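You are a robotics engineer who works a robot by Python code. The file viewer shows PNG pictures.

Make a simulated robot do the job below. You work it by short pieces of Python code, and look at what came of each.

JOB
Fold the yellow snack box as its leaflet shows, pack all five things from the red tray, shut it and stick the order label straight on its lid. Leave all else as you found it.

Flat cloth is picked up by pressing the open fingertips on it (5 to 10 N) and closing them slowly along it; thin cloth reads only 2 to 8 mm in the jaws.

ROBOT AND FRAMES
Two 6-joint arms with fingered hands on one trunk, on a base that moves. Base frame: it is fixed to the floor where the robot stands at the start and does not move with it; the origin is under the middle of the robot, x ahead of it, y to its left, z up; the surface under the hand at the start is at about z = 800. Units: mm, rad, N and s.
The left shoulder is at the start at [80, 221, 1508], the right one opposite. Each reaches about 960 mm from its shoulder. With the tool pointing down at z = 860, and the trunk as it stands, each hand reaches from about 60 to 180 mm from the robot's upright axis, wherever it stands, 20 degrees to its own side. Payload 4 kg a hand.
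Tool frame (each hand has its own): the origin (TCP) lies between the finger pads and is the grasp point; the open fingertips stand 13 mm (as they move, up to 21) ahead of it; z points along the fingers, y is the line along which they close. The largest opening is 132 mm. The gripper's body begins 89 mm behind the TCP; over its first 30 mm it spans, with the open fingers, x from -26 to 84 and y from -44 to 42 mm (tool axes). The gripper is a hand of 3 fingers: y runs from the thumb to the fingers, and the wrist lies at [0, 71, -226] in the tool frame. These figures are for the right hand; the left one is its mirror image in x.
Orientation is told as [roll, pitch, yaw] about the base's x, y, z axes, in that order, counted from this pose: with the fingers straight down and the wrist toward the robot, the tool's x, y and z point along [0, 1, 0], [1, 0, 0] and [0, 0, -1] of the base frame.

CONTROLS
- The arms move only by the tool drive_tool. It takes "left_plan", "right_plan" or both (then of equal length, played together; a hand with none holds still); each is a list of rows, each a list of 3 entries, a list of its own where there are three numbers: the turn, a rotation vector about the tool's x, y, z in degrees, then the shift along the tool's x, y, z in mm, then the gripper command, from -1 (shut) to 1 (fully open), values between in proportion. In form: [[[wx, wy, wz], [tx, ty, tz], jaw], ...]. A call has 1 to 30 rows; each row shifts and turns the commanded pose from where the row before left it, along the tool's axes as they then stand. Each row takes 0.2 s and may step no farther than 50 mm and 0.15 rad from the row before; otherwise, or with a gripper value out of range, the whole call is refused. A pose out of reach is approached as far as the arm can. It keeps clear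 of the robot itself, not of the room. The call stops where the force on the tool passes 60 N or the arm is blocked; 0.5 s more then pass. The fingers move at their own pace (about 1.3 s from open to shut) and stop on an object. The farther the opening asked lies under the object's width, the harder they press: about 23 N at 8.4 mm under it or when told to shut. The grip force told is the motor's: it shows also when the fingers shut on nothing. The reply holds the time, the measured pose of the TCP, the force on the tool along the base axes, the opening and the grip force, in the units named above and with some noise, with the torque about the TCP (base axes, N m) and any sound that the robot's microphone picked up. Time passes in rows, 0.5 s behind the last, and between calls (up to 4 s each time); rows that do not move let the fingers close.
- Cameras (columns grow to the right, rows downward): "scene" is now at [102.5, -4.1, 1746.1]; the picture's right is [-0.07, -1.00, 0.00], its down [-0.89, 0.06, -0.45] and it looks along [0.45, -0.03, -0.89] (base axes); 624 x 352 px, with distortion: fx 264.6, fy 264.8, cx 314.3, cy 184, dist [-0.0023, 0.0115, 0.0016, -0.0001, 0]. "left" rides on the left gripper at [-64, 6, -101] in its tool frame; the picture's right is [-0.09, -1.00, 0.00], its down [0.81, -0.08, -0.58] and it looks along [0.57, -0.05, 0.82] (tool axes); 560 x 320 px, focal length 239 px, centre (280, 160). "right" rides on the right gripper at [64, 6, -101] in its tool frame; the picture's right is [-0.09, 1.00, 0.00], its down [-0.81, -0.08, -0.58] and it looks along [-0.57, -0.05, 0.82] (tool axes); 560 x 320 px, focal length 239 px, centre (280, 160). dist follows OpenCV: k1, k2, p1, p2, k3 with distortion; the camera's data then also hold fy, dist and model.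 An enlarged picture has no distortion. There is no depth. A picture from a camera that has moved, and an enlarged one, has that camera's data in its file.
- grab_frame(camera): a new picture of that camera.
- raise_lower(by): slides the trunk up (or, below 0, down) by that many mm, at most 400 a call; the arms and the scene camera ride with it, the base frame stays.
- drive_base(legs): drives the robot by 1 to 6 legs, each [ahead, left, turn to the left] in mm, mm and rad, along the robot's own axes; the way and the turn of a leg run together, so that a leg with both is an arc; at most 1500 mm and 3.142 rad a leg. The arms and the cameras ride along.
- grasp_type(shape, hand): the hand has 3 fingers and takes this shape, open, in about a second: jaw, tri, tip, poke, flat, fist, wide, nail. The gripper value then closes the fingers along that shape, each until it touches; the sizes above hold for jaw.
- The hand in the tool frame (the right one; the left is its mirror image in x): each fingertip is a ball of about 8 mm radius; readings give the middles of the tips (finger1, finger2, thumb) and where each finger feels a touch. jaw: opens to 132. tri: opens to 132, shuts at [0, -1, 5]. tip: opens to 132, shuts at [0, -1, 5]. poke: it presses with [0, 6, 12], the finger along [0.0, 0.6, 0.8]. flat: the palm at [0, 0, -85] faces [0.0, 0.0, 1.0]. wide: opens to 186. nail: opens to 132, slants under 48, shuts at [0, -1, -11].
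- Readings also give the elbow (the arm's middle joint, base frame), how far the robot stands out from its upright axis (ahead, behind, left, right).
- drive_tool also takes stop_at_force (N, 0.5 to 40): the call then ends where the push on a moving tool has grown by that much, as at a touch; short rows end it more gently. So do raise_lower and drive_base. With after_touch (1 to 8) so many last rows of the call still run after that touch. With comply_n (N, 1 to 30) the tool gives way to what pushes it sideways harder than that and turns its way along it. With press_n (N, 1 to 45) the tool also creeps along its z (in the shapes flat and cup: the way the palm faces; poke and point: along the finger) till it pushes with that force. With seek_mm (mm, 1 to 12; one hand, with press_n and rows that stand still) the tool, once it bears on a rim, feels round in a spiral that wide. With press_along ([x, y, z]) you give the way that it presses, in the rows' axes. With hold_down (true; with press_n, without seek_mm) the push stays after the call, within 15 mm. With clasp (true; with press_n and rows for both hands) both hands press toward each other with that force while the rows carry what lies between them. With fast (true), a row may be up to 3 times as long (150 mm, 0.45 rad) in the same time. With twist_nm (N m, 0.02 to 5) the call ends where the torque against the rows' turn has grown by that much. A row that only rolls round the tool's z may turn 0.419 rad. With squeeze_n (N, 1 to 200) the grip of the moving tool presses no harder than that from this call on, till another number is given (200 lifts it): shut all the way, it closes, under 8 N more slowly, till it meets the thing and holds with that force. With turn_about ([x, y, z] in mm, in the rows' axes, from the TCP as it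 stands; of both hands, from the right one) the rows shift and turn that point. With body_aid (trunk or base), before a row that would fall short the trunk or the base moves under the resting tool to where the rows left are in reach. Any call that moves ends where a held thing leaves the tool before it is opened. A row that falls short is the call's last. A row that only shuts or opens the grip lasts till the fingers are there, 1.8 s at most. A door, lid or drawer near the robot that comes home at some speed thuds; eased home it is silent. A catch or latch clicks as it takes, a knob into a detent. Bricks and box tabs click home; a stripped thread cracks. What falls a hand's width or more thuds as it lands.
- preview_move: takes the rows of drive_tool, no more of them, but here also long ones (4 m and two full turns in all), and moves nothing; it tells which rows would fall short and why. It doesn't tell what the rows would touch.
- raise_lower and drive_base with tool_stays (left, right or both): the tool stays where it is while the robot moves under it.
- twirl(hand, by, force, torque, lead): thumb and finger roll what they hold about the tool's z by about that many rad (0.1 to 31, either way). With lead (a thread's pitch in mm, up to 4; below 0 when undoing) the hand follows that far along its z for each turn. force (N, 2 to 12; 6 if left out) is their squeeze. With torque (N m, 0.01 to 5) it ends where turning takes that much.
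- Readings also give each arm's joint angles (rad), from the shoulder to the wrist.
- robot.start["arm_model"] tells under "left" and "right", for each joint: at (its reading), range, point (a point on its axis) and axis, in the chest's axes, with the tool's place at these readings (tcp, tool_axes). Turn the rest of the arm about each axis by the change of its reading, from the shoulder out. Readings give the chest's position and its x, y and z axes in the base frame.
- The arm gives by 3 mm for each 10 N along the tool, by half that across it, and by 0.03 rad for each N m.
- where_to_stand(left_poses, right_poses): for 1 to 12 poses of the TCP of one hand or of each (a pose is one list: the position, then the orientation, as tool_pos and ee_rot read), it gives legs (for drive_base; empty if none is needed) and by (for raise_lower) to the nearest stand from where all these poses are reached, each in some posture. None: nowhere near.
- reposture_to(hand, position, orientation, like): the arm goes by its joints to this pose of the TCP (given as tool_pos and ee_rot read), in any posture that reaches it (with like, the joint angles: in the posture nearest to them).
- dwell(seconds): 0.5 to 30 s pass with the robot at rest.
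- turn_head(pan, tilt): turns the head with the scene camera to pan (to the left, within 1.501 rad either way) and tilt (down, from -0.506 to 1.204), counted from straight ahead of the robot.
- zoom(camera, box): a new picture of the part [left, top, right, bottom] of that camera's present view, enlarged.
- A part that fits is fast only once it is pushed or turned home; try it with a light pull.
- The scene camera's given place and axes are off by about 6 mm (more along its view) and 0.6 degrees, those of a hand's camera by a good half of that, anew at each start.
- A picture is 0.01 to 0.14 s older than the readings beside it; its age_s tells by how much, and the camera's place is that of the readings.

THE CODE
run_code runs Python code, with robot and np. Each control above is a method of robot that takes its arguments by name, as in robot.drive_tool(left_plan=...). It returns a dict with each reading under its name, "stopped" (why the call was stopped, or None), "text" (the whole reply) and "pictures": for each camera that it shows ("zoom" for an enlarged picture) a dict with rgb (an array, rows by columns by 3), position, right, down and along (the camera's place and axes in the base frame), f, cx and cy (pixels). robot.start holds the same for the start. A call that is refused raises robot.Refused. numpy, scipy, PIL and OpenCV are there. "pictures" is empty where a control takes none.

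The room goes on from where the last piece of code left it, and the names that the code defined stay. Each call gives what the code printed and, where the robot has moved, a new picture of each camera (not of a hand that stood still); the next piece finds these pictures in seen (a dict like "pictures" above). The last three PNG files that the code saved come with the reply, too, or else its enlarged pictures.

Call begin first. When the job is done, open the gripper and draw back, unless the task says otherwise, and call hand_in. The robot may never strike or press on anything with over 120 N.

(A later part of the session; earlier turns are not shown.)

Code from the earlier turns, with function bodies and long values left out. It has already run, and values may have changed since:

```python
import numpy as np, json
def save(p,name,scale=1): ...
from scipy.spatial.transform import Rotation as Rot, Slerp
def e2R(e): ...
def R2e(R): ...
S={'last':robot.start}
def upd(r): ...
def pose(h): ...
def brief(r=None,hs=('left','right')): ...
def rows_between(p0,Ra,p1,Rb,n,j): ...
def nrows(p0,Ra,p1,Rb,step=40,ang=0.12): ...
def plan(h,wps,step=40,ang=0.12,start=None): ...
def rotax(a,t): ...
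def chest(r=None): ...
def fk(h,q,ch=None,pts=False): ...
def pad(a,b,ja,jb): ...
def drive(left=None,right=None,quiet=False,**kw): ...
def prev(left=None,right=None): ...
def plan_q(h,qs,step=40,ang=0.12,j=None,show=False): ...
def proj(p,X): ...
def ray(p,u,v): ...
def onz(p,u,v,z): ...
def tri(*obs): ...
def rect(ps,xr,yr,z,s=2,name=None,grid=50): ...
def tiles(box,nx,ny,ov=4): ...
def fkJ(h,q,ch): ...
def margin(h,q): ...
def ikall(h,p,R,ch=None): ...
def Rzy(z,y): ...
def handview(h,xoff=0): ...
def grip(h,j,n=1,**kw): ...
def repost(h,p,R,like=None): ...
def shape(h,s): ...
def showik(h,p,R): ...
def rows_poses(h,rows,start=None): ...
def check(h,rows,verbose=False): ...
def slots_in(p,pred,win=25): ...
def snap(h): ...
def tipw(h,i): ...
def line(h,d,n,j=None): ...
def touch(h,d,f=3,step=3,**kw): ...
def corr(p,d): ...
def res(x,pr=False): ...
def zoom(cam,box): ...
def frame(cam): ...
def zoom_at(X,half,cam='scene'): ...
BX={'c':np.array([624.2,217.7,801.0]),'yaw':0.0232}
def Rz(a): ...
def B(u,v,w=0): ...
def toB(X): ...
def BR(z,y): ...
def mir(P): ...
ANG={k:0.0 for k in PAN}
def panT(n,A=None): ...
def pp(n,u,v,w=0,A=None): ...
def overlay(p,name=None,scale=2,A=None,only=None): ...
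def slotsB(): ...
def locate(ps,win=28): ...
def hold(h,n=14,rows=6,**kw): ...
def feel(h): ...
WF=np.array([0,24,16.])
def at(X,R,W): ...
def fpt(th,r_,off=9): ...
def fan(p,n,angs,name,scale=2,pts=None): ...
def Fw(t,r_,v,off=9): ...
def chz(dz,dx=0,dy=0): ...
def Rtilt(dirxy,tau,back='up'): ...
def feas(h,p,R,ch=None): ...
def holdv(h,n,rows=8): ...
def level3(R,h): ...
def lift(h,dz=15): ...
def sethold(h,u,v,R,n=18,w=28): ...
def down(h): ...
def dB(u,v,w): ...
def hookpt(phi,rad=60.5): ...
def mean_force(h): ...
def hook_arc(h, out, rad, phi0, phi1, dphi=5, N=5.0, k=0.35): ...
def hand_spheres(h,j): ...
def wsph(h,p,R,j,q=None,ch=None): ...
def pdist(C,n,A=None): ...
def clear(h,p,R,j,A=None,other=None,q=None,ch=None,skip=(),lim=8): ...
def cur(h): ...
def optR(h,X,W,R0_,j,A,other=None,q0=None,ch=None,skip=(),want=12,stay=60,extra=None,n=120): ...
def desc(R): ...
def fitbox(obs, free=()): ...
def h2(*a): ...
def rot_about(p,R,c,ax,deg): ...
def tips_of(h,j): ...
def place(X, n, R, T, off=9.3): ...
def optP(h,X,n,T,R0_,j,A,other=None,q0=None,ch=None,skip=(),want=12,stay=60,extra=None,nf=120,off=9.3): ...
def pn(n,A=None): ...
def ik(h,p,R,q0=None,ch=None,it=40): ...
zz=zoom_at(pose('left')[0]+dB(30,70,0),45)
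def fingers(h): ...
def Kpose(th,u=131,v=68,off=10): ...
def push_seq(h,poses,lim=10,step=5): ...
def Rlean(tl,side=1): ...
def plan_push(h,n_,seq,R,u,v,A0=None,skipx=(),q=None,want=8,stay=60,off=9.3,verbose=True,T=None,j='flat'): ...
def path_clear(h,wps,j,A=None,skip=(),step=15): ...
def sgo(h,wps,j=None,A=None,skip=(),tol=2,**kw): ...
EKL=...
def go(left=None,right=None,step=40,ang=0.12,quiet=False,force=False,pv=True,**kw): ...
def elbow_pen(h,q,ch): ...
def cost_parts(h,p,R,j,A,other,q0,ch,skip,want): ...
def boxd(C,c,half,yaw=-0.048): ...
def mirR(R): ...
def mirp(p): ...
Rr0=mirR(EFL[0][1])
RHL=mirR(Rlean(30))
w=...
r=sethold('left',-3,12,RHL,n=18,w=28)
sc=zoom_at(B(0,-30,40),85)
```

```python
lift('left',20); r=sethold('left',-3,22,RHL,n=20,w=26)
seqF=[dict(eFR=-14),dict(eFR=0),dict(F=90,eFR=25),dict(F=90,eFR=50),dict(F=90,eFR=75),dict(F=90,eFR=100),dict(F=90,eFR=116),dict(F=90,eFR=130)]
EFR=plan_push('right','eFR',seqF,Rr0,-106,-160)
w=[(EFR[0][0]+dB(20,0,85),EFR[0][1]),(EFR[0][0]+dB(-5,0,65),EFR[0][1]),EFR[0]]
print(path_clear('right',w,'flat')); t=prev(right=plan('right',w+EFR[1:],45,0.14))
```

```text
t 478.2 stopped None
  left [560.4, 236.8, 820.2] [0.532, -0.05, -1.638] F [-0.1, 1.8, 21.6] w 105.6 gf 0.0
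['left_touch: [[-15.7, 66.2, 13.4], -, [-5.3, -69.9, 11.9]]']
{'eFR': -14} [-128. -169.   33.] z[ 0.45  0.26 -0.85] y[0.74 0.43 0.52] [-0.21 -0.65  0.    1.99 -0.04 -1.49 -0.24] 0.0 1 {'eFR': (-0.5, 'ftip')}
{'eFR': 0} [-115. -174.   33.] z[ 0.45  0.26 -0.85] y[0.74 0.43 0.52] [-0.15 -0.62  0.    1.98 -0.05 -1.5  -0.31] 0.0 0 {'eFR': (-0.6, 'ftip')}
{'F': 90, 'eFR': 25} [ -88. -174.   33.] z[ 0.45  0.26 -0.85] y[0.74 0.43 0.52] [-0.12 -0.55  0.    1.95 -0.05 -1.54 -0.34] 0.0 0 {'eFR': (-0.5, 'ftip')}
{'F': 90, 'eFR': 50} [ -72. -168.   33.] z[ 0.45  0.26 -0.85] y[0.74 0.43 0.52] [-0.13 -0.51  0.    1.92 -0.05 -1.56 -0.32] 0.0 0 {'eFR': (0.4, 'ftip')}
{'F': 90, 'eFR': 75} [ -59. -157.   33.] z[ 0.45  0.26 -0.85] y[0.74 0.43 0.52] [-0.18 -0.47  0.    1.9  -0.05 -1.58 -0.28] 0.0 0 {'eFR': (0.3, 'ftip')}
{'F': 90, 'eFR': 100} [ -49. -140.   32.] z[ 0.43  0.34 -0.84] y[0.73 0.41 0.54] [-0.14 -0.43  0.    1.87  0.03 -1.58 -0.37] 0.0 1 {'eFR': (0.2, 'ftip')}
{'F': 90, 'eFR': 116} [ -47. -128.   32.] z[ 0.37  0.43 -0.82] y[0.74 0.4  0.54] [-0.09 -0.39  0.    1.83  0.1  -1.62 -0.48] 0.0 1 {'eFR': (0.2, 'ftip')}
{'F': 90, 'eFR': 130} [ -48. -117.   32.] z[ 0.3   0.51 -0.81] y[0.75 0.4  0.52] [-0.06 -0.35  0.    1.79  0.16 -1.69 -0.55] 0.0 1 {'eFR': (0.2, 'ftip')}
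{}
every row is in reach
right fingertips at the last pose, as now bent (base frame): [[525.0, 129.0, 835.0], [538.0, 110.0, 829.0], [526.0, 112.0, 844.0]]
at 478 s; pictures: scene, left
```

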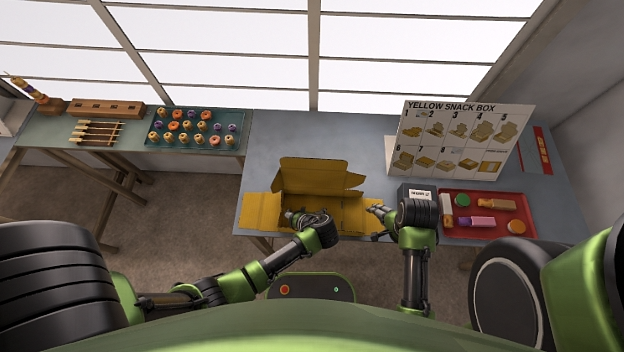

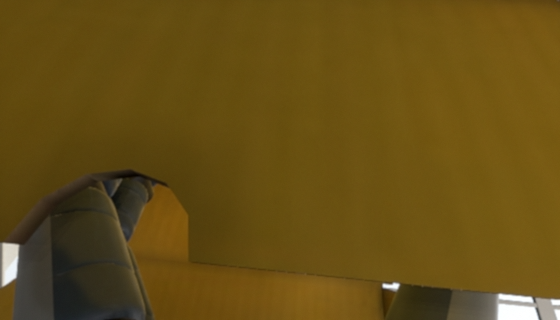

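```python
sgo('right',w,step=25,quiet=True)
ok=push_seq('right',[[EFR[1],EFR[2]],[EFR[3],EFR[4]],[EFR[5],EFR[6]],[EFR[7]]],lim=6)
if ok:
    go(right=[EFR[6],EFR[5],EFR[4],(EFR[4][0]+dB(30,-40,10),None)],step=8,quiet=True); upd(robot.dwell(seconds=1))
ANG.update(eFR=90); sc=zoom_at(B(-10,-80,40),60); overlay(sc,'b.png'); overlay(frame('right'),'c.png',only=['eFR','F','base'])
seqK=[dict(eKR=-12),dict(eKR=0),dict(K=91,eKR=25),dict(K=91,eKR=50),dict(K=91,eKR=75),dict(K=91,eKR=100),dict(K=91,eKR=116),dict(K=91,eKR=129)]
EKR=plan_push('right','eKR',seqK,mirR(EKL[1][1]),106,-160,q=np.array([0,0.6,0,0.6,0.06,-1.5,-2.3]))
```

```text
0 [ -90. -175.   34.] [-1.  -0.4 -0.1] | 1 [ -58. -156.   33.] [-0.8 -1.2  0.4] | 2 [ -46. -127.   31.] [-0.4 -1.2  0. ] | 3 [ -46. -117.   33.] [ 0.3 -1.4 -0.2] | 
{'eKR': -12} [ 119. -177.   25.] z[-0.53  0.55 -0.65] y[-0.32  0.58  0.75] [ 0.11  0.53  0.    0.62  0.03 -1.36 -2.29] 0.0 1 {'eKR': (-0.5, 'ftip')}
{'eKR': 0} [ 109. -182.   25.] z[-0.53  0.55 -0.65] y[-0.32  0.58  0.75] [ 0.13  0.48  0.    0.71  0.03 -1.4  -2.3 ] 0.0 0 {'eKR': (-0.4, 'ftip')}
{'K': 91, 'eKR': 25} [  83. -184.   24.] z[-0.53  0.55 -0.65] y[-0.32  0.58  0.75] [ 0.13  0.37  0.    0.88  0.03 -1.46 -2.3 ] 0.0 0 {'eKR': (-0.3, 'ftip')}
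{'K': 91, 'eKR': 50} [  60. -173.   24.] z[-0.53  0.55 -0.65] y[-0.32  0.58  0.75] [ 0.11  0.28  0.    1.01  0.03 -1.5  -2.28] 0.0 0 {'eKR': (-0.2, 'ftip')}
{'K': 91, 'eKR': 75} [  48. -160.   24.] z[-0.53  0.55 -0.65] y[-0.32  0.58  0.75] [ 0.09  0.24  0.    1.07  0.04 -1.52 -2.25] 0.0 0 {'eKR': (-1.0, 'ftip')}
{'K': 91, 'eKR': 100} [  40. -144.   24.] z[-0.53  0.55 -0.65] y[-0.32  0.58  0.75] [ 0.05  0.21  0.    1.11  0.05 -1.53 -2.22] 0.0 0 {'eKR': (-0.7, 'ftip'), 'dR': (5.8, 'f0')}
{'K': 91, 'eKR': 116} [  38. -132.   22.] z[-0.51  0.62 -0.6 ] y[-0.27  0.54  0.8 ] [ 0.07  0.22  0.    1.07  0.12 -1.51 -2.2 ] 0.0 1 {'eKR': (-0.5, 'ftip'), 'dR': (3.8, 'f0')}
{'K': 91, 'eKR': 129} [  37. -122.   20.] z[-0.42  0.71 -0.56] y[-0.27  0.49  0.83] [ 0.1   0.16  0.    1.12  0.22 -1.46 -2.18] 0.0 1 {'eKR': (-0.3, 'ftip'), 'dR': (4.3, 'f0')}
at 496 s; pictures: scene, right, b.png, c.png
```

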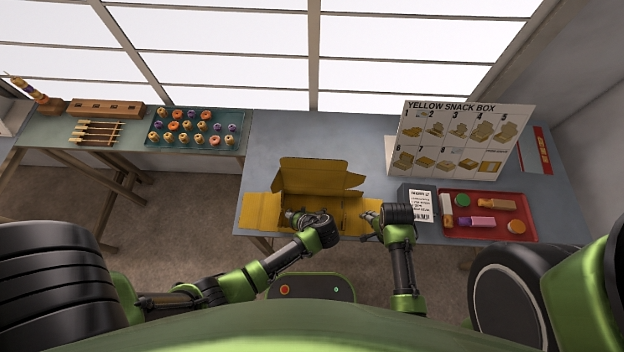

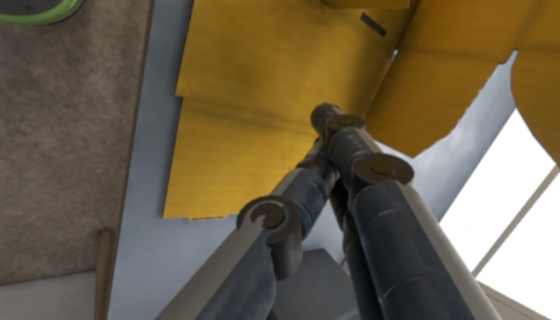

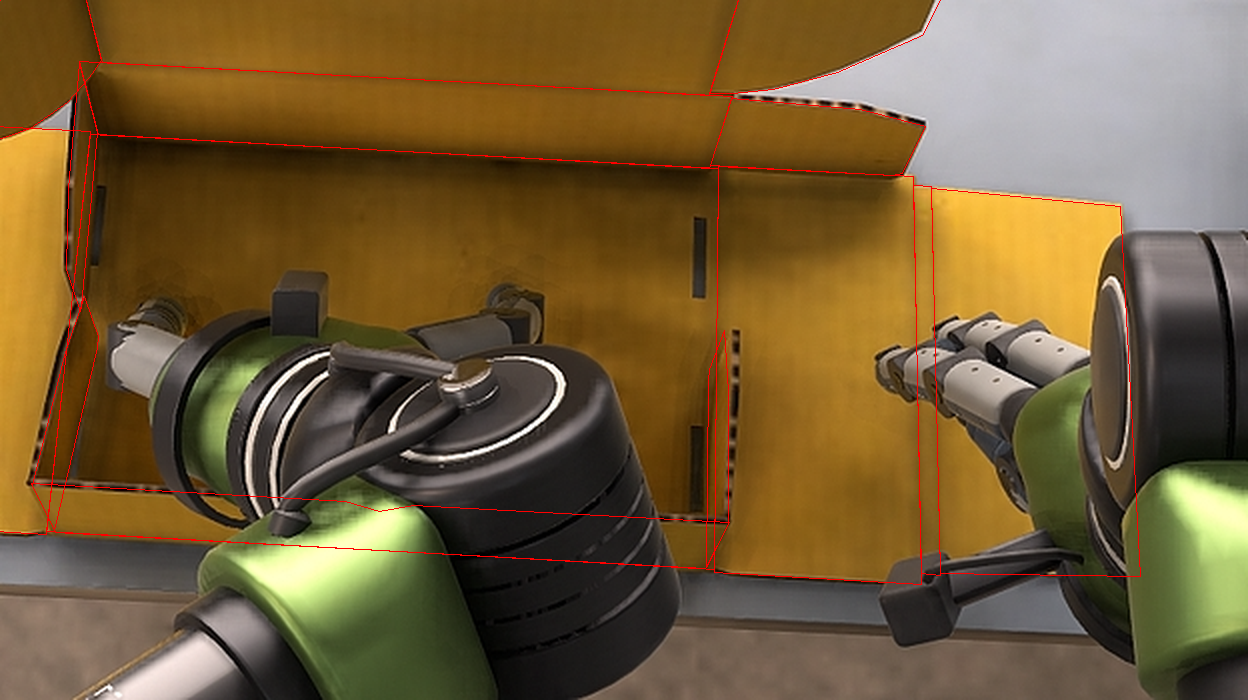

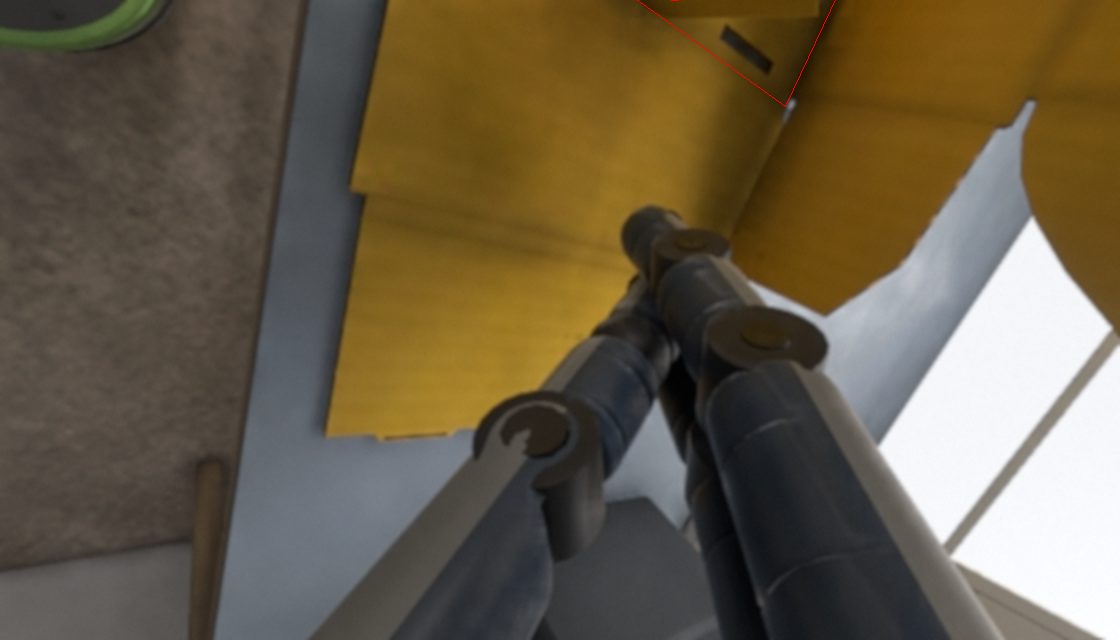

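```python
E2=plan_push('right','eFR',[dict(eFR=135.5)],EFR[7][1],-106,-160,verbose=False)
go(right=[(EFR[4][0]+dB(0,-10,0),EFR[4][1]),EFR[4],EFR[5],EFR[6],EFR[7]],step=8,quiet=True)
ok=push_seq('right',[E2],lim=6)
go(right=[EFR[7],EFR[6],EFR[5],EFR[4],(EFR[4][0]+dB(30,-40,10),None)],step=8,quiet=True)
ANG['eFR']=92
Rm2=Rtilt((0,1),45,'up')
w=[(at(B(10,-205,50),Rm2,WF),Rm2),(at(B(50,-212,50),EKR[0][1],WF),EKR[0][1]),(at(B(100,-208,45),EKR[0][1],WF),EKR[0][1]),EKR[0]]
print(path_clear('right',w,'flat')); print(path_clear('right',w+EKR[1:],'flat',skip=[('eKR',['ftip','f2','f1','ttip','t2','t1'])]))
sc=zoom_at(B(-10,-80,40),60); overlay(sc,'b.png')
```

```text
0 [ -49. -111.   33.] [ 0.4 -1.  -0.7] | 
{'disp': (-4.5, 'palm'), 'label': (4.0, 'palm'), 'leaflet': (1.9, 'box')}
{'disp': (-4.5, 'palm'), 'label': (4.0, 'palm'), 'leaflet': (1.9, 'box'), 'eKR': (-10.1, 't0'), 'dR': (4.0, 'f0')}
at 505 s; pictures: scene, b.png
```

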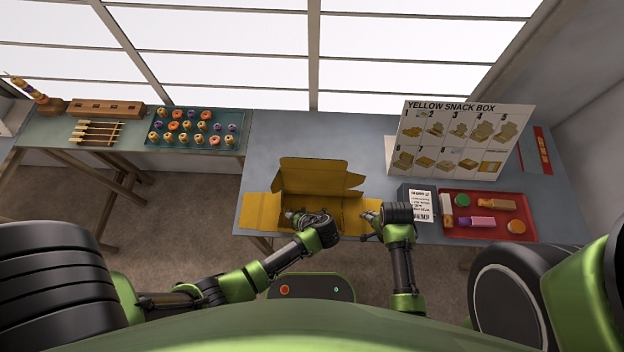

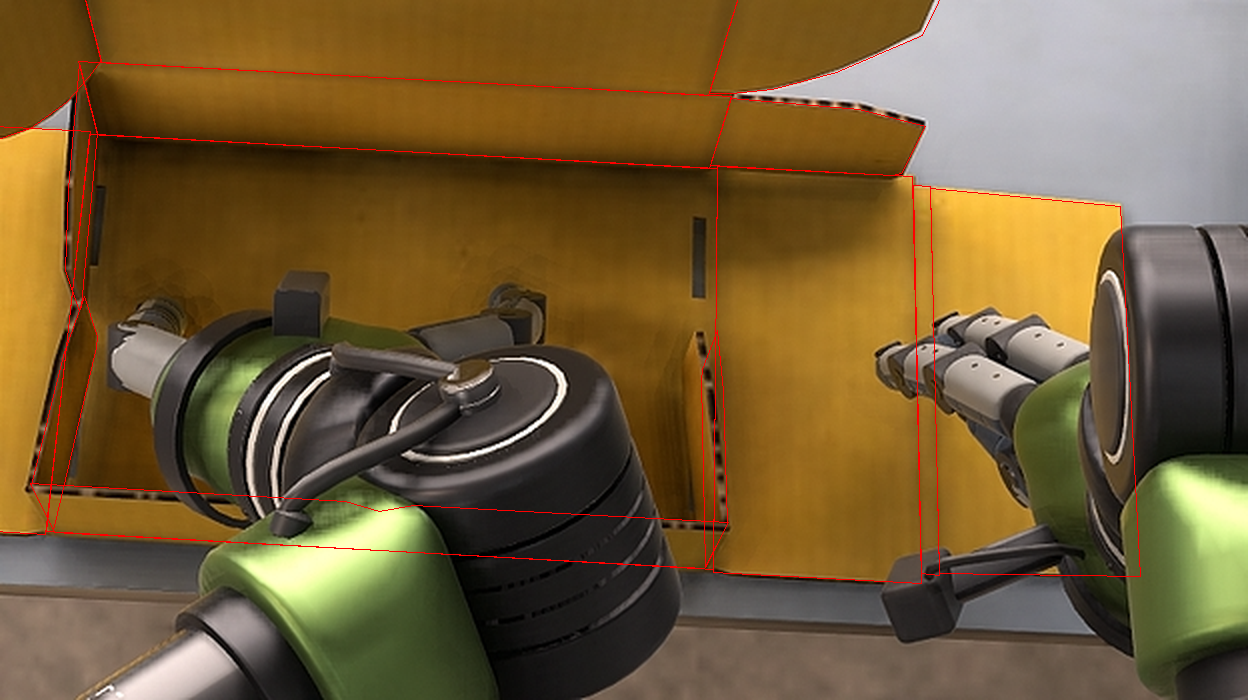

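```python
ANG.update(eFR=97,F=87.5)
Rm2=Rtilt((0,1),25,'up'); Rm3=BR([-0.3,0.45,-0.84],[-0.2,0.8,0.5])
w=[(at(B(10,-200,50),Rm2,WF),Rm2),(at(B(60,-202,50),Rm2,WF),Rm2),(at(B(100,-202,45),Rm3,WF),Rm3),(at(B(104,-175,40),Rm3,WF),Rm3),EKR[0]]
print(path_clear('right',w,'flat'))
sgo('right',w,step=20,quiet=True)
ok=push_seq('right',[[EKR[1],EKR[2]],[EKR[3],EKR[4]],[EKR[5],EKR[6]],[EKR[7]]],lim=6)
if ok:
    go(right=[EKR[6],EKR[5],EKR[4],(EKR[4][0]+dB(-15,-15,10),None)],step=8,quiet=True); upd(robot.dwell(seconds=1))
ANG.update(eKR=90); sc=zoom_at(B(0,-30,40),70); overlay(sc,'b.png')
```

```text
{}
0 [  85. -186.   22.] [ 0.8 -0.3  0.1] | 1 [  46. -160.   25.] [ 0.5 -1.3  0.3] | 2 [  38. -132.   21.] [-0.  -0.8 -0.1] | 3 [  38. -122.   22.] [-0.8 -0.6 -0. ] |
at 524 s; pictures: scene, right, b.png
```

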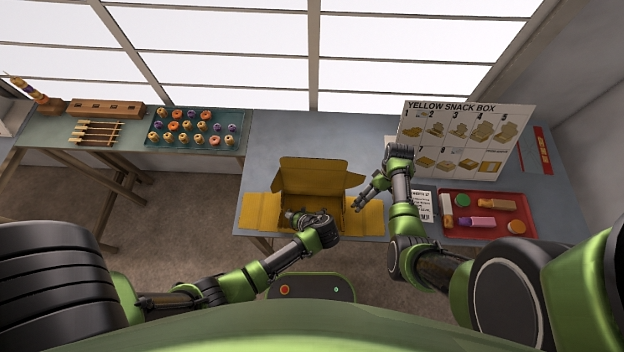

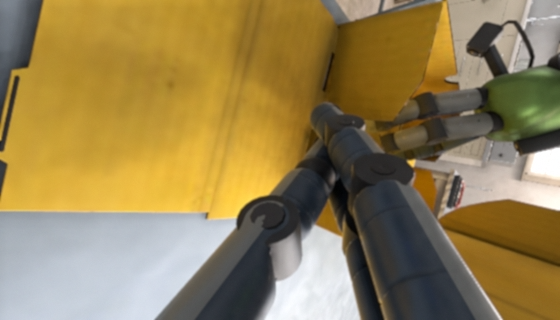

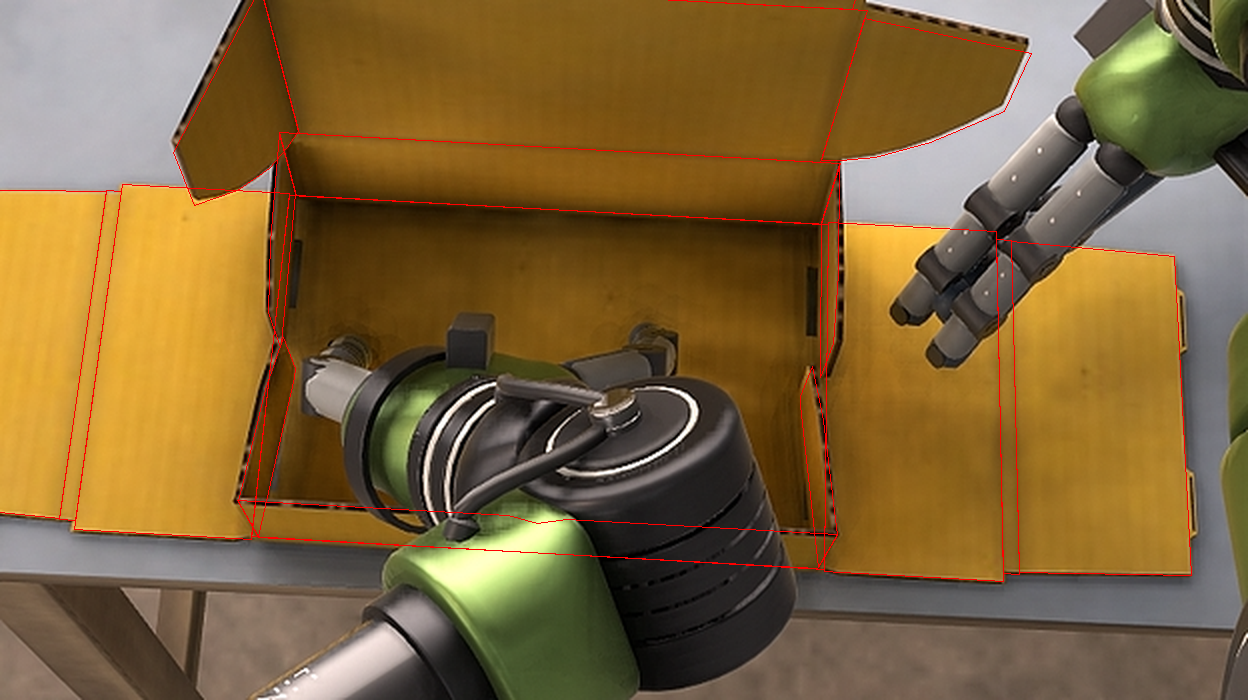

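```python
E2=plan_push('right','eKR',[dict(eKR=133.5)],EKR[7][1],106,-160,verbose=False)
go(right=[EKR[4],EKR[5],EKR[6],EKR[7]],step=8,quiet=True)
ok=push_seq('right',[E2],lim=6)
go(right=[EKR[7],EKR[6],EKR[5],EKR[4],(EKR[4][0]+dB(-15,-15,10),None)],step=8,quiet=True)
ANG['eKR']=93
Rr1=Rtilt((0.5,0.8),35,'up')
w=[(at(B(0,-190,60),Rm2,WF),Rm2),(at(B(-60,-190,90),Rr1,WF),Rr1)]
sgo('right',w,quiet=True)
lift('left',18)
Rv=mirR(Rlean(-3)); Rv=Rot.from_rotvec([0,0,0.09]).as_matrix()@Rv
print(np.round([toB(B(0,0,0)+Rv@np.array(t)) for t in S['last']['left_fingertips']],1))
w=[(B(-10,0,28),None),(B(-35,0,22),Rv)]
print(path_clear('left',w,0.6),check('left',plan('left',w+[(B(-95,0,22),Rv)])))
```

```text
0 [  39. -116.   21.] [-0.7 -0.5 -0.4] | 
Traceback (most recent call last):
  File "code89", line 9, in <module>
    sgo('right',w,quiet=True)
    ~~~^^^^^^^^^^^^^^^^^^^^^^
  File "code67", line 14, in sgo
    return go(**{h:wps},**kw)
  File "code74", line 15, in go
    if 'every row is in reach' not in t: jaw.update(j0); raise RuntimeError('preview: '+t[:420])
                                                         ^^^^^^^^^^^^^^^^^^^^^^^^^^^^^^^^^^^^^^^
RuntimeError: preview: right hand would fall short: row 11 (row 11: the arm would meet the robot's body; short by 15.0 mm and 0.105 rad; no clear posture reaches the last pose from here; it does with the base 0.0 mm ahead and 100.0 to the left; it does with the tool turned by [-0.209, 0.157, 0.0] rad about the base axes; with body_aid the robot looks for a place from which the rows are in reach)
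right fingertips at the last pose, as now be
at 531 s; pictures: scene
```

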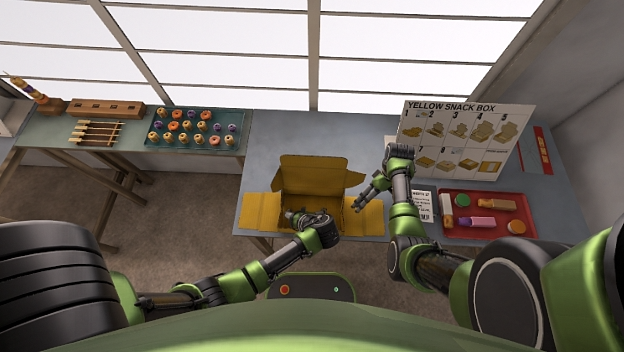

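```python
w=[(at(B(0,-190,60),Rm2,WF),Rm2),(at(B(-10,-200,120),Rr0,WF),Rr0)]
sgo('right',w,quiet=True)
lift('left',18)
for sg in (1,-1):
    Rv=Rot.from_rotvec([0,0,0.09*sg]).as_matrix()@mirR(Rlean(-2)); tt=np.array([toB(B(0,0,0)+Rv@np.array(t)) for t in S['last']['left_fingertips']])
    if abs(tt[:2,0].min()-tt[2,0])<5: break
print(np.round(tt,1))
w=[(B(-10,0,28),None),(B(-30,0,24),Rv)]
print(path_clear('left',w,0.6),check('left',plan('left',w+[(B(-95,0,24),Rv)])))
```

```text
[[ -7.1 -61.1  -3.8]
 [ 17.  -59.1  -5.7]
 [ -5.7  61.1  -4.7]]
{} {'err': 9.5, 'margin': 0.0, 'sing': 1.71, 'jump': 0.1, 'q': [-0.91, -0.02, 0.0, 1.47, -0.4, -2.01, -0.72]}
at 537 s; pictures: scene, right, left
```

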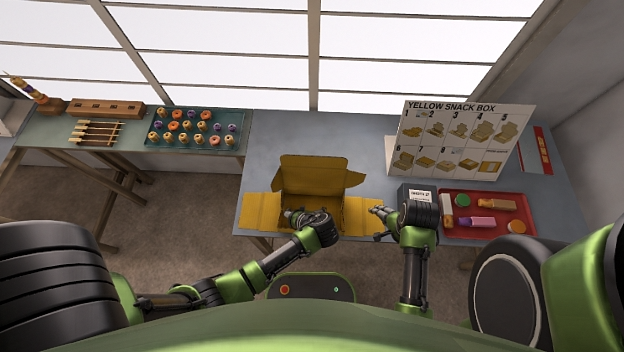

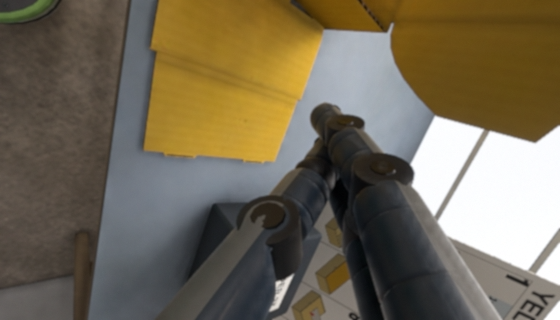

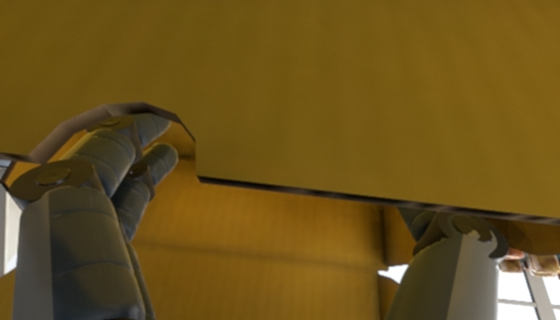

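```python
r=upd(robot.raise_lower(by=60,tool_stays='both'))
go(left=w,step=15,quiet=True)
go(left=[(B(-96,0,23),Rv)],step=4)
BX['c']+=dB(-38,0,0)
go(left=[(B(-20,0,30),Rv),(B(-3,10,60),mirR(Rlean(25)))],step=12,quiet=True)
r=upd(robot.drive_base(legs=[[-90,0,0]],tool_stays='both')); brief(r); print(r['robot x, y, heading'],r['left_joint angles'],r['right_joint angles'])
sc=zoom_at(B(0,0,30),75); overlay(sc,'b.png')
```

```text
t 545.5 stopped None
  left [463.9, 220.8, 823.7] [-0.031, 0.0, -1.542] F [0.7, -0.2, 0.4] w 106.1 gf 0.1
t 550.9 stopped None
  left [522.5, 228.6, 861.2] [0.428, 0.0, -1.621] F [0.3, -0.9, 0.3] w 106.1 gf 0.0
  right [515.5, 3.3, 918.7] [0.013, -0.632, 0.464] F [-0.5, -0.2, 0.7] w 0.0 gf 0.0
[81.9, 223.9, 0.0] [-0.82, 0.063, 0.0, 1.269, -0.752, -1.62, -0.565] [0.127, -0.246, 0.0, 1.806, -0.03, -1.62, -0.6]
at 551 s; pictures: scene, left, b.png
```

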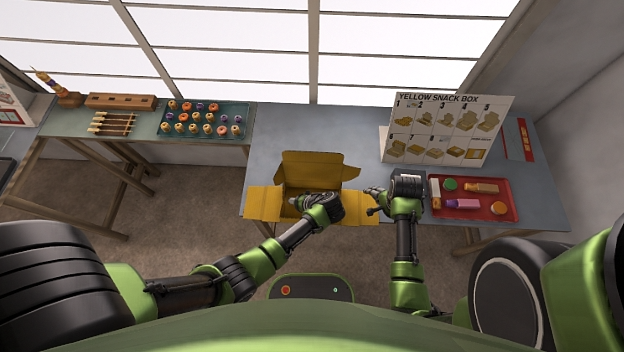

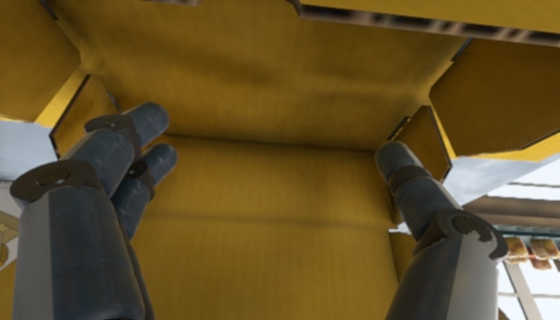

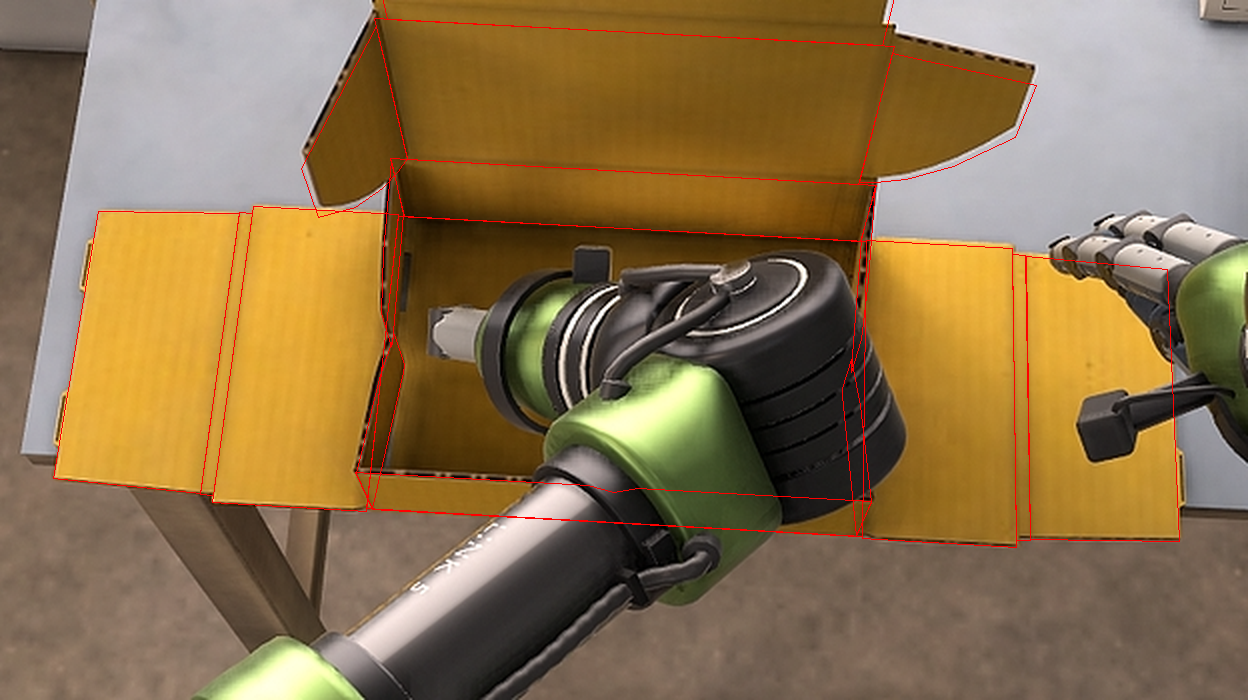

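```python
ANG.update(K=89.5,lid=-2.5,F=87.5)
def Rhold2(h,tl=12):
    s=1 if h=='left' else -1
    return BR([np.sin(np.radians(tl)),0,-np.cos(np.radians(tl))],[0,s,0])
for dx in (0,-60):
  for dz in (0,-60):
    ch=chz(dz,dx); R=Rhold2('left'); p=B(-18,36,14); s=[q for q in ikall('left',p,R,ch) if q[5]<0]
    print(dx,dz,[np.round(q,2) for q in s],clear('left',p,R,0.3,None,None,s[0] if s else None,ch,lim=15)[1])
ch=chz(-30,-60); Rh=Rhold2('left'); ph=B(-18,36,14); qh=[q for q in ikall('left',ph,Rh,ch) if q[5]<0][0]; oth=wsph('left',ph,Rh,0.3,qh,ch)
R=BR([0.9,0.2,-0.35],[0.3,0,1]); q=ik('right',B(-80,-170,-30),R,[0.1,-0.5,0,1.7,0,-0.8,0],ch)[0]; SR=[]
for th,u in ((0,-65),(12,-64),(25,-60),(40,-55),(55,-45),(70,-35),(82,-30),(91,-30)):
    A=dict(ANG,SR=th); X=pp('SR',u,-168,0,A)
    p,R,q,e,c=optP('right',X,-pn('SR',A),fingers('right'),R,'flat',A,oth,q,ch,skip=[('SR',['ftip','f2']),('table',['ftip','f2'] if th<20 else [])],want=8); SR.append((p,R))
    print(th,np.round(toB(p)),desc(R),np.round(q,2),round(e,1),round(c),clear('right',p,R,'flat',A,oth,q,ch)[1])
```

```text
0 0 [array([-0.36, -0.06,  0.  ,  1.3 ,  0.76, -0.97,  1.44])] {'base': (-2.3, 'ftip'), 'eFL': (0.1, 'f0'), 'eKL': (12.9, 'f1'), 'table': (0.6, 'ftip')}
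0 -60 [array([-0.36, -0.12,  0.  ,  1.55,  0.69, -1.11,  1.59])] {'base': (-2.3, 'ftip'), 'eFL': (0.1, 'f0'), 'eKL': (12.9, 'f1'), 'table': (0.6, 'ftip')}
-60 0 [array([-0.31,  0.1 ,  0.  ,  1.12,  0.78, -0.99,  1.38])] {'base': (-2.3, 'ftip'), 'eFL': (0.1, 'f0'), 'eKL': (12.9, 'f1'), 'table': (0.6, 'ftip')}
-60 -60 [array([-0.31,  0.04,  0.  ,  1.38,  0.7 , -1.14,  1.53])] {'base': (-2.3, 'ftip'), 'eFL': (0.1, 'f0'), 'eKL': (12.9, 'f1'), 'table': (0.6, 'ftip')}
0 [ -82. -167.  -35.] z[0.94 0.35 0.  ] y[ 0.1  -0.29  0.95] [ 0.27 -0.11  0.    0.61 -1.26  0.65  1.01] 0.0 14 {'SR': (-1.6, 'f2'), 'TR': (4.9, 'f1'), 'IR': (7.0, 'f1'), 'table': (2.0, 'ftip')}
12 [ -80. -168.  -27.] z[0.93 0.36 0.05] y[ 0.07 -0.31  0.95] [ 0.31 -0.09  0.    0.56 -1.25  0.72  0.95] 0.0 0 {'SR': (-0.7, 'ftip'), 'table': (0.7, 'ftip')}
25 [ -72. -173.  -17.] z[0.91 0.38 0.13] y[-0.1  -0.11  0.99] [ 0.27 -0.05  0.    0.49 -0.94  0.69  0.49] 0.0 5 {'SR': (-0.6, 'ftip'), 'table': (3.1, 'ftip')}
40 [ -67. -170.   -5.] z[0.91 0.39 0.15] y[-0.11 -0.11  0.99] [ 0.27 -0.1   0.    0.6  -1.    0.67  0.57] 0.0 0 {'SR': (-0.6, 'ftip')}
55 [ -57. -165.    7.] z[0.91 0.4  0.14] y[-0.1  -0.12  0.99] [ 0.22 -0.14  0.    0.72 -1.06  0.61  0.68] 0.0 0 {'SR': (-0.5, 'ftip')}
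70 [ -47. -156.   17.] z[0.9  0.4  0.15] y[-0.11 -0.12  0.99] [ 0.16 -0.15  0.    0.79 -1.03  0.56  0.71] 0.0 0 {'SR': (-0.5, 'ftip')}
82 [ -42. -146.   23.] z[0.9  0.41 0.17] y[-0.12 -0.13  0.98] [ 0.11 -0.15  0.    0.8  -1.    0.55  0.72] 0.0 0 {'SR': (-0.4, 'ftip')}
91 [ -41. -138.   27.] z[0.89 0.42 0.19] y[-0.14 -0.14  0.98] [ 0.07 -0.15  0.    0.79 -0.93  0.55  0.66] 0.0 0 {'eFR': (6.7, 'ftip'), 'SR': (-0.3, 'ftip')}
at 551 s; pictures: none, as the robot has not moved
```

```python
_cp2=cost_parts
def cost_parts(h,p,R,j,A,other,q0,ch,skip,want):
    c,q=_cp2(h,p,R,j,A,other,q0,ch,skip,want); return c+3000*max(0,0.6+q[5])**2,q
sgo('left',[(B(-15,10,125),mirR(Rlean(30)),0.2)],j=0.6,quiet=True)
r=upd(robot.drive_base(legs=[[-50,0,0]],tool_stays='both')); r=upd(robot.raise_lower(by=-30,tool_stays='both')); print(r['robot x, y, heading'])
w=[(B(-40,20,130),Rz(BX['yaw'])@e2R([0,-0.5,-0.5])),(B(-40,25,130),Rz(BX['yaw'])@e2R([0,-0.45,0.6])),(B(-25,30,120),Rhold2('left')),(B(-16,32,40),Rhold2('left'))]
print(path_clear('left',w,0.2)); sgo('left',w,j=0.2,quiet=True)
r=sethold('left',-16,32,Rhold2('left'),n=20,w=26)
oth=cur('left'); R=BR([0.8,0.2,-0.56],[0.5,0,0.8]); q=ik('right',B(-80,-170,-30),R,[0.1,-0.5,0,1.7,0,-0.8,0])[0]; SR=[]
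for th,u in ((0,-67),(12,-66),(25,-62),(40,-55),(55,-45),(70,-35),(82,-30),(90,-30)):
    A=dict(ANG,SR=th); X=pp('SR',u,-168,0,A)
    sk=[('SR',['ftip','f2']+(['f1'] if th<35 else [])),('table',['ftip','f2'] if th<20 else []),('TR',['f1','f2']),('IR',['f1','f2'])]
    p,R,q,e,c=optP('right',X,-pn('SR',A),fingers('right'),R,'flat',A,oth,q,skip=sk,want=8); SR.append((p,R))
    print(th,np.round(toB(p)),desc(R),np.round(q,2),round(e,1),round(c),clear('right',p,R,'flat',A,oth,q)[1])
```

```text
[29.3, 222.0, 0.002]
{'eFL': (6.6, 'f1')}
t 567.9 stopped None
  left [510.4, 249.2, 818.1] [-0.208, -0.028, 1.515] F [-1.3, 2.7, 21.5] w 78.5 gf 0.0
['left_touch: [-, [15.7, 50.4, 14.5], [5.1, -53.1, 12.7]]']
0 [ -90. -168.  -29.] z[ 0.9   0.33 -0.3 ] y[ 0.38 -0.23  0.89] [ 0.21 -0.33  0.    1.15  0.94 -0.61 -1.03] 0.0 9 {'SR': (-4.5, 'f2'), 'TR': (1.7, 'f1'), 'IR': (4.5, 'f1'), 'table': (5.0, 'ftip')}
12 [ -89. -170.  -20.] z[ 0.9   0.33 -0.3 ] y[ 0.38 -0.23  0.89] [ 0.23 -0.35  0.    1.21  0.9  -0.64 -1.  ] 0.0 0 {'SR': (-4.1, 'f2'), 'TR': (5.7, 'f1'), 'IR': (7.6, 'f1'), 'table': (4.0, 'ftip')}
25 [ -86. -170.   -7.] z[ 0.88  0.21 -0.41] y[ 0.45 -0.14  0.88] [ 0.   -0.41  0.    1.4   0.42 -0.6  -0.33] 0.0 2 {'SR': (-6.2, 'f1'), 'TR': (5.5, 'f1'), 'IR': (7.5, 'f1'), 'table': (3.3, 'ftip')}
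40 [ -74. -169.   -2.] z[ 0.87  0.49 -0.04] y[ 0.2  -0.28  0.94] [ 0.47 -0.2   0.    0.93  1.27 -0.86 -1.72] 0.0 15 {'SR': (-0.6, 'ftip')}
55 [ -64. -163.   10.] z[ 0.87  0.49 -0.04] y[ 0.2  -0.28  0.94] [ 0.41 -0.23  0.    1.01  1.26 -0.83 -1.63] 0.0 0 {'SR': (-0.5, 'ftip')}
70 [ -54. -154.   21.] z[ 0.87  0.49 -0.04] y[ 0.2  -0.28  0.94] [ 0.34 -0.24  0.    1.07  1.25 -0.8  -1.55] 0.0 0 {'SR': (-0.4, 'ftip')}
82 [ -49. -144.   28.] z[ 0.87  0.49 -0.04] y[ 0.2  -0.28  0.94] [ 0.28 -0.25  0.    1.11  1.25 -0.76 -1.49] 0.0 0 {'SR': (-0.3, 'ftip')}
90 [ -49. -136.   31.] z[ 0.87  0.49 -0.04] y[ 0.2  -0.28  0.94] [ 0.23 -0.26  0.    1.13  1.26 -0.74 -1.46] 0.0 0 {'eFR': (7.8, 'ftip'), 'SR': (-0.2, 'ftip')}
at 568 s; pictures: scene, left
```

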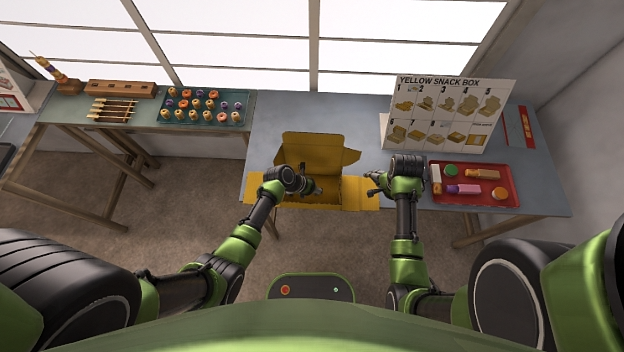

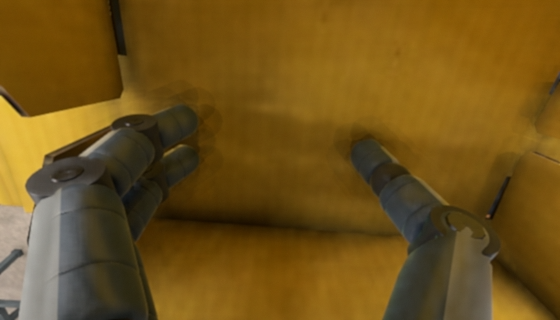

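```python
RSr=SR[0][1]
def Spose(h,n_,th,u,r_=52,R=None,off=9.5):
    A=dict(ANG); A[n_]=th; s=1 if n_[1]=='L' else -1
    return place(pp(n_,u,s*(116+r_),0,A),-pn(n_,A),R,fingers(h),off),R
SEQ=((0,-67),(12,-66),(25,-63),(40,-59),(55,-54),(70,-50),(82,-48),(90,-48))
SR=[Spose('right','SR',th,u,R=RSr) for th,u in SEQ]
for (th,u),(p,R) in zip(SEQ,SR):
    q,e=ik('right',p,R,q); print(th,np.round(q,2),clear('right',p,R,'flat',dict(ANG,SR=th),oth,q)[1])
w=[(B(-110,-200,90),RSr),(SR[0][0]+dB(-45,0,20),RSr),(SR[0][0]+dB(-40,0,-10),RSr),(SR[0][0]+dB(-2,0,-10),RSr)]
print(path_clear('right',w,'flat'))
sgo('right',w,step=20,tol=1)
zz=frame('right'); overlay(zz,'a.png')
```

```text
0 [ 0.21 -0.33  0.    1.15  0.94 -0.61 -1.03] {'SR': (-4.3, 'f2'), 'TR': (1.8, 'f1'), 'IR': (4.6, 'f1'), 'table': (5.0, 'ftip')}
12 [ 0.23 -0.35  0.    1.2   0.9  -0.64 -1.  ] {'SR': (-3.9, 'f2'), 'TR': (5.9, 'f1'), 'IR': (7.8, 'f1'), 'table': (4.0, 'ftip')}
25 [ 0.23 -0.37  0.    1.26  0.86 -0.66 -0.95] {'SR': (-2.9, 'f2'), 'table': (2.0, 'ftip')}
40 [ 0.21 -0.39  0.    1.32  0.82 -0.68 -0.88] {'SR': (-3.0, 'f1'), 'TR': (6.7, 'f1')}
55 [ 0.16 -0.4   0.    1.38  0.78 -0.68 -0.8 ] {'SR': (-0.4, 'f1'), 'TR': (4.6, 'f1')}
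70 [ 0.1  -0.41  0.    1.42  0.74 -0.67 -0.7 ] {'SR': (-0.3, 'ftip'), 'TR': (5.2, 'f1')}
82 [ 0.04 -0.42  0.    1.45  0.7  -0.65 -0.61] {'SR': (-0.2, 'ftip'), 'TR': (6.4, 'f1')}
90 [-0.01 -0.42  0.    1.47  0.67 -0.63 -0.54] {'eFR': (6.1, 'ftip'), 'SR': (-0.1, 'ftip'), 'TR': (7.4, 'f1')}
{'SR': (5.8, 'f2'), 'table': (7.0, 'ftip')}
Traceback (most recent call last):
  File "code94", line 12, in <module>
    sgo('right',w,step=20,tol=1)
    ~~~^^^^^^^^^^^^^^^^^^^^^^^^^
  File "code67", line 14, in sgo
    return go(**{h:wps},**kw)
  File "code74", line 15, in go
    if 'every row is in reach' not in t: jaw.update(j0); raise RuntimeError('preview: '+t[:420])
                                                         ^^^^^^^^^^^^^^^^^^^^^^^^^^^^^^^^^^^^^^^
RuntimeError: preview: right hand would fall short: row 4, 5, 6, 7, 8, 9, 10 (row 4: the arm would meet the robot's body; short by 12.0 mm and 0.087 rad; another posture of the arm reaches the last pose; with body_aid the robot looks for a place from which the rows are in reach)
right fingertips at the last pose, as now bent (base frame): [[441.0, 66.0, 781.0], [445.0, 43.0, 773.0], [430.0, 50.0, 783.0]]
at 568 s; pictures: scene
```

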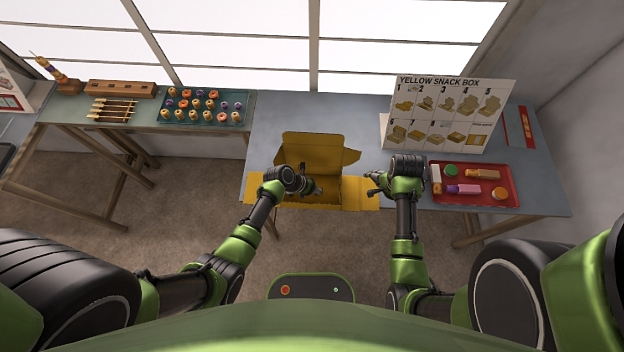

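```python
Rs0=BR([0.8,0.05,-0.6],[0.6,0,0.8])
w=[(B(-70,-170,80),Rs0),(B(-125,-160,30),Rs0),(B(-125,-160,-25),Rs0),(SR[0][0]+dB(-22,8,-10),RSr),(SR[0][0]+dB(-2,0,-10),RSr)]
print(path_clear('right',w,'flat')); t=prev(right=plan('right',w+SR,45,0.14))
```

```text
{'SR': (5.8, 'f2'), 'table': (7.0, 'ftip')}
every row is in reach
right fingertips at the last pose, as now bent (base frame): [[464.0, 96.0, 857.0], [468.0, 74.0, 849.0], [453.0, 80.0, 858.0]]
at 568 s; pictures: scene
```

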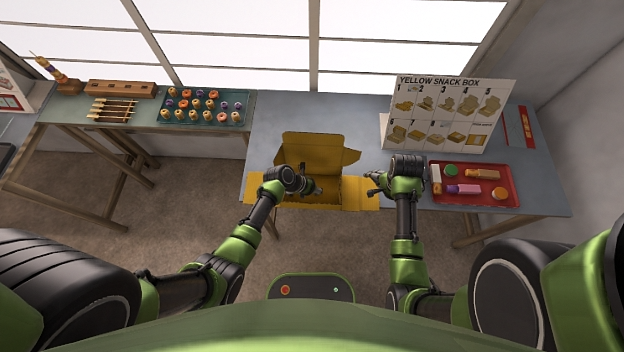

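```python
sgo('right',w,step=20,tol=1,quiet=True)
ok=push_seq('right',[[SR[0],SR[1]],[SR[2]],[SR[3]],[SR[4],SR[5]]],lim=9)
A=dict(ANG,SR=70); sc=zoom_at(B(0,-70,40),60); overlay(sc,'a.png',A=A); overlay(frame('right'),'b.png',A=A,only=['SR','IR','eFR','F'])
```

```text
0 [ -91. -169.  -20.] [-2.   0.7 -2.4] | 1 [ -86. -171.  -12.] [-3.5  0.4 -4. ] | 2 [ -81. -168.    3.] [-1.3 -0.8 -2.4] | 3 [ -72. -154.   27.] [-0.3 -2.  -2. ] |
at 580 s; pictures: scene, right, a.png, b.png
```

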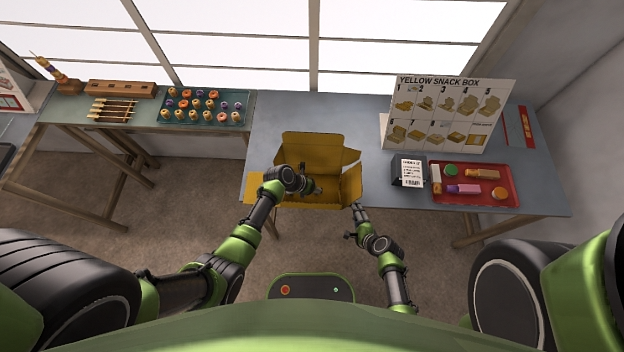

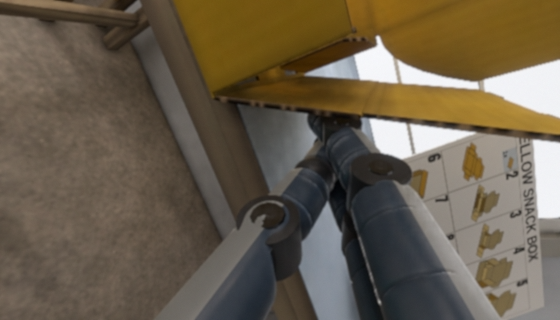

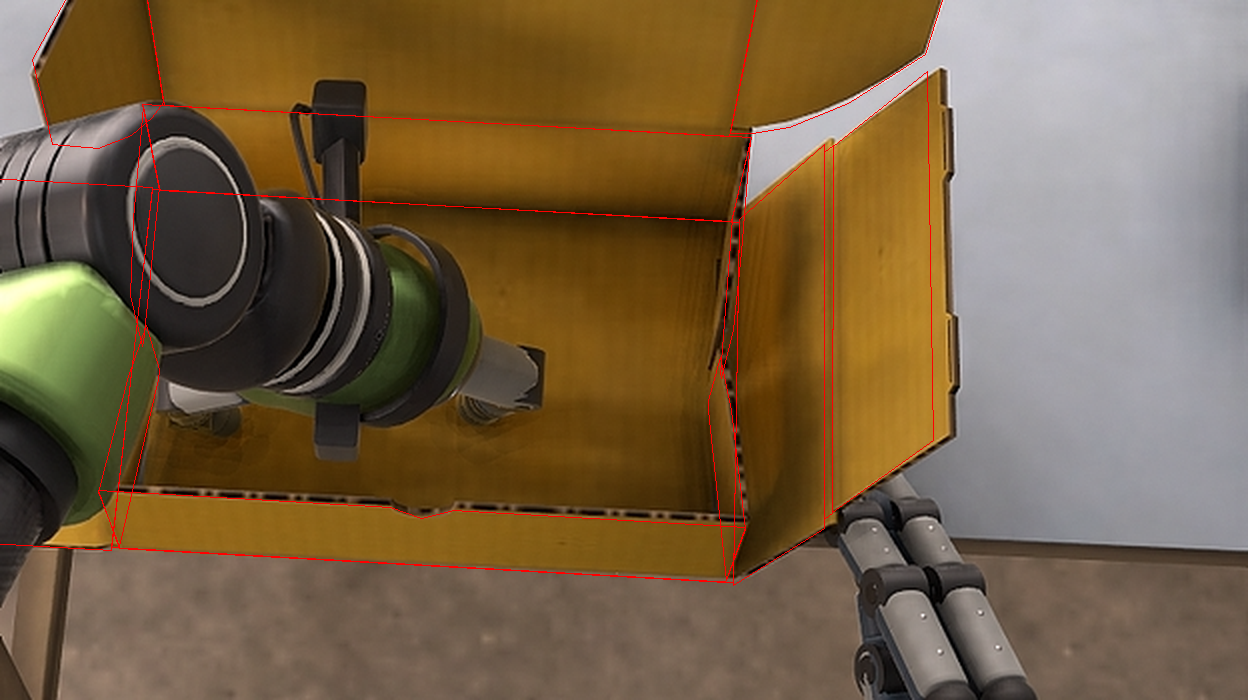

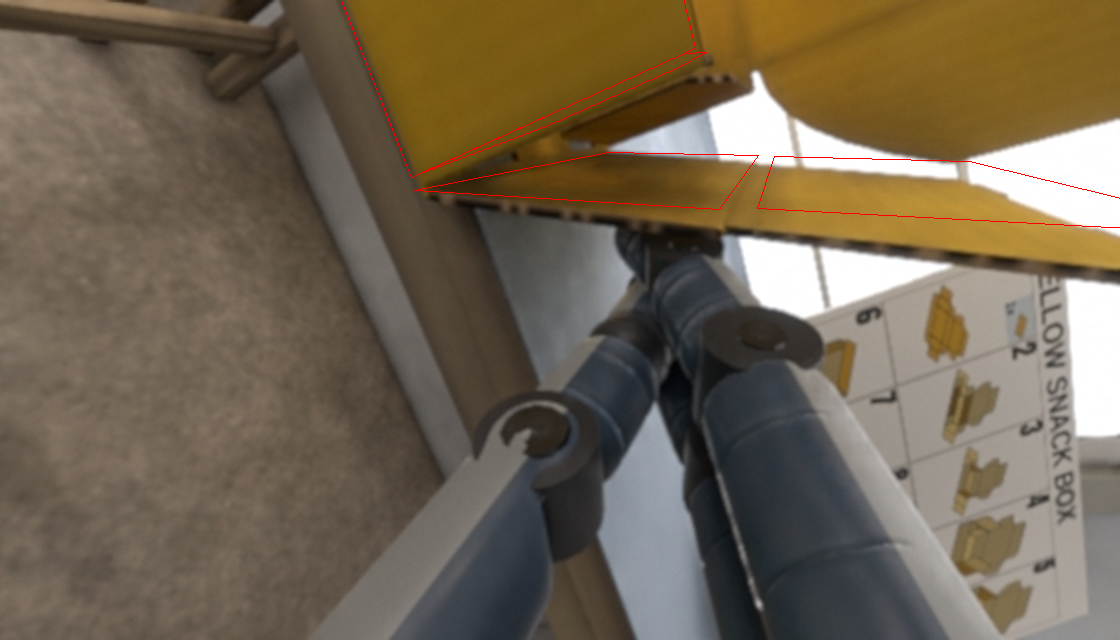

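```python
ok=push_seq('right',[[SR[6]],[SR[7]],[Spose('right','SR',93,-48,R=RSr)]],lim=6,step=3)
A=dict(ANG,SR=90); sc=zoom_at(B(0,-70,60),55); overlay(sc,'a.png',A=A); save(frame('right'),'b.png',2)
go(right=[SR[5],SR[4],SR[3],(SR[3][0]+dB(-40,0,-5),None)],step=8,quiet=True); upd(robot.dwell(seconds=1))
ANG['SR']=57; sc=zoom_at(B(0,-70,60),55); overlay(sc,'c.png')
```

```text
0 [ -71. -143.   31.] [-1.4 -1.5 -1.1] | 1 [ -70. -136.   37.] [-0.4 -1.6 -0.8] | 2 [ -72. -134.   39.] [ 0.  -3.7 -1.6] |
at 589 s; pictures: scene, right, a.png, b.png, c.png
```

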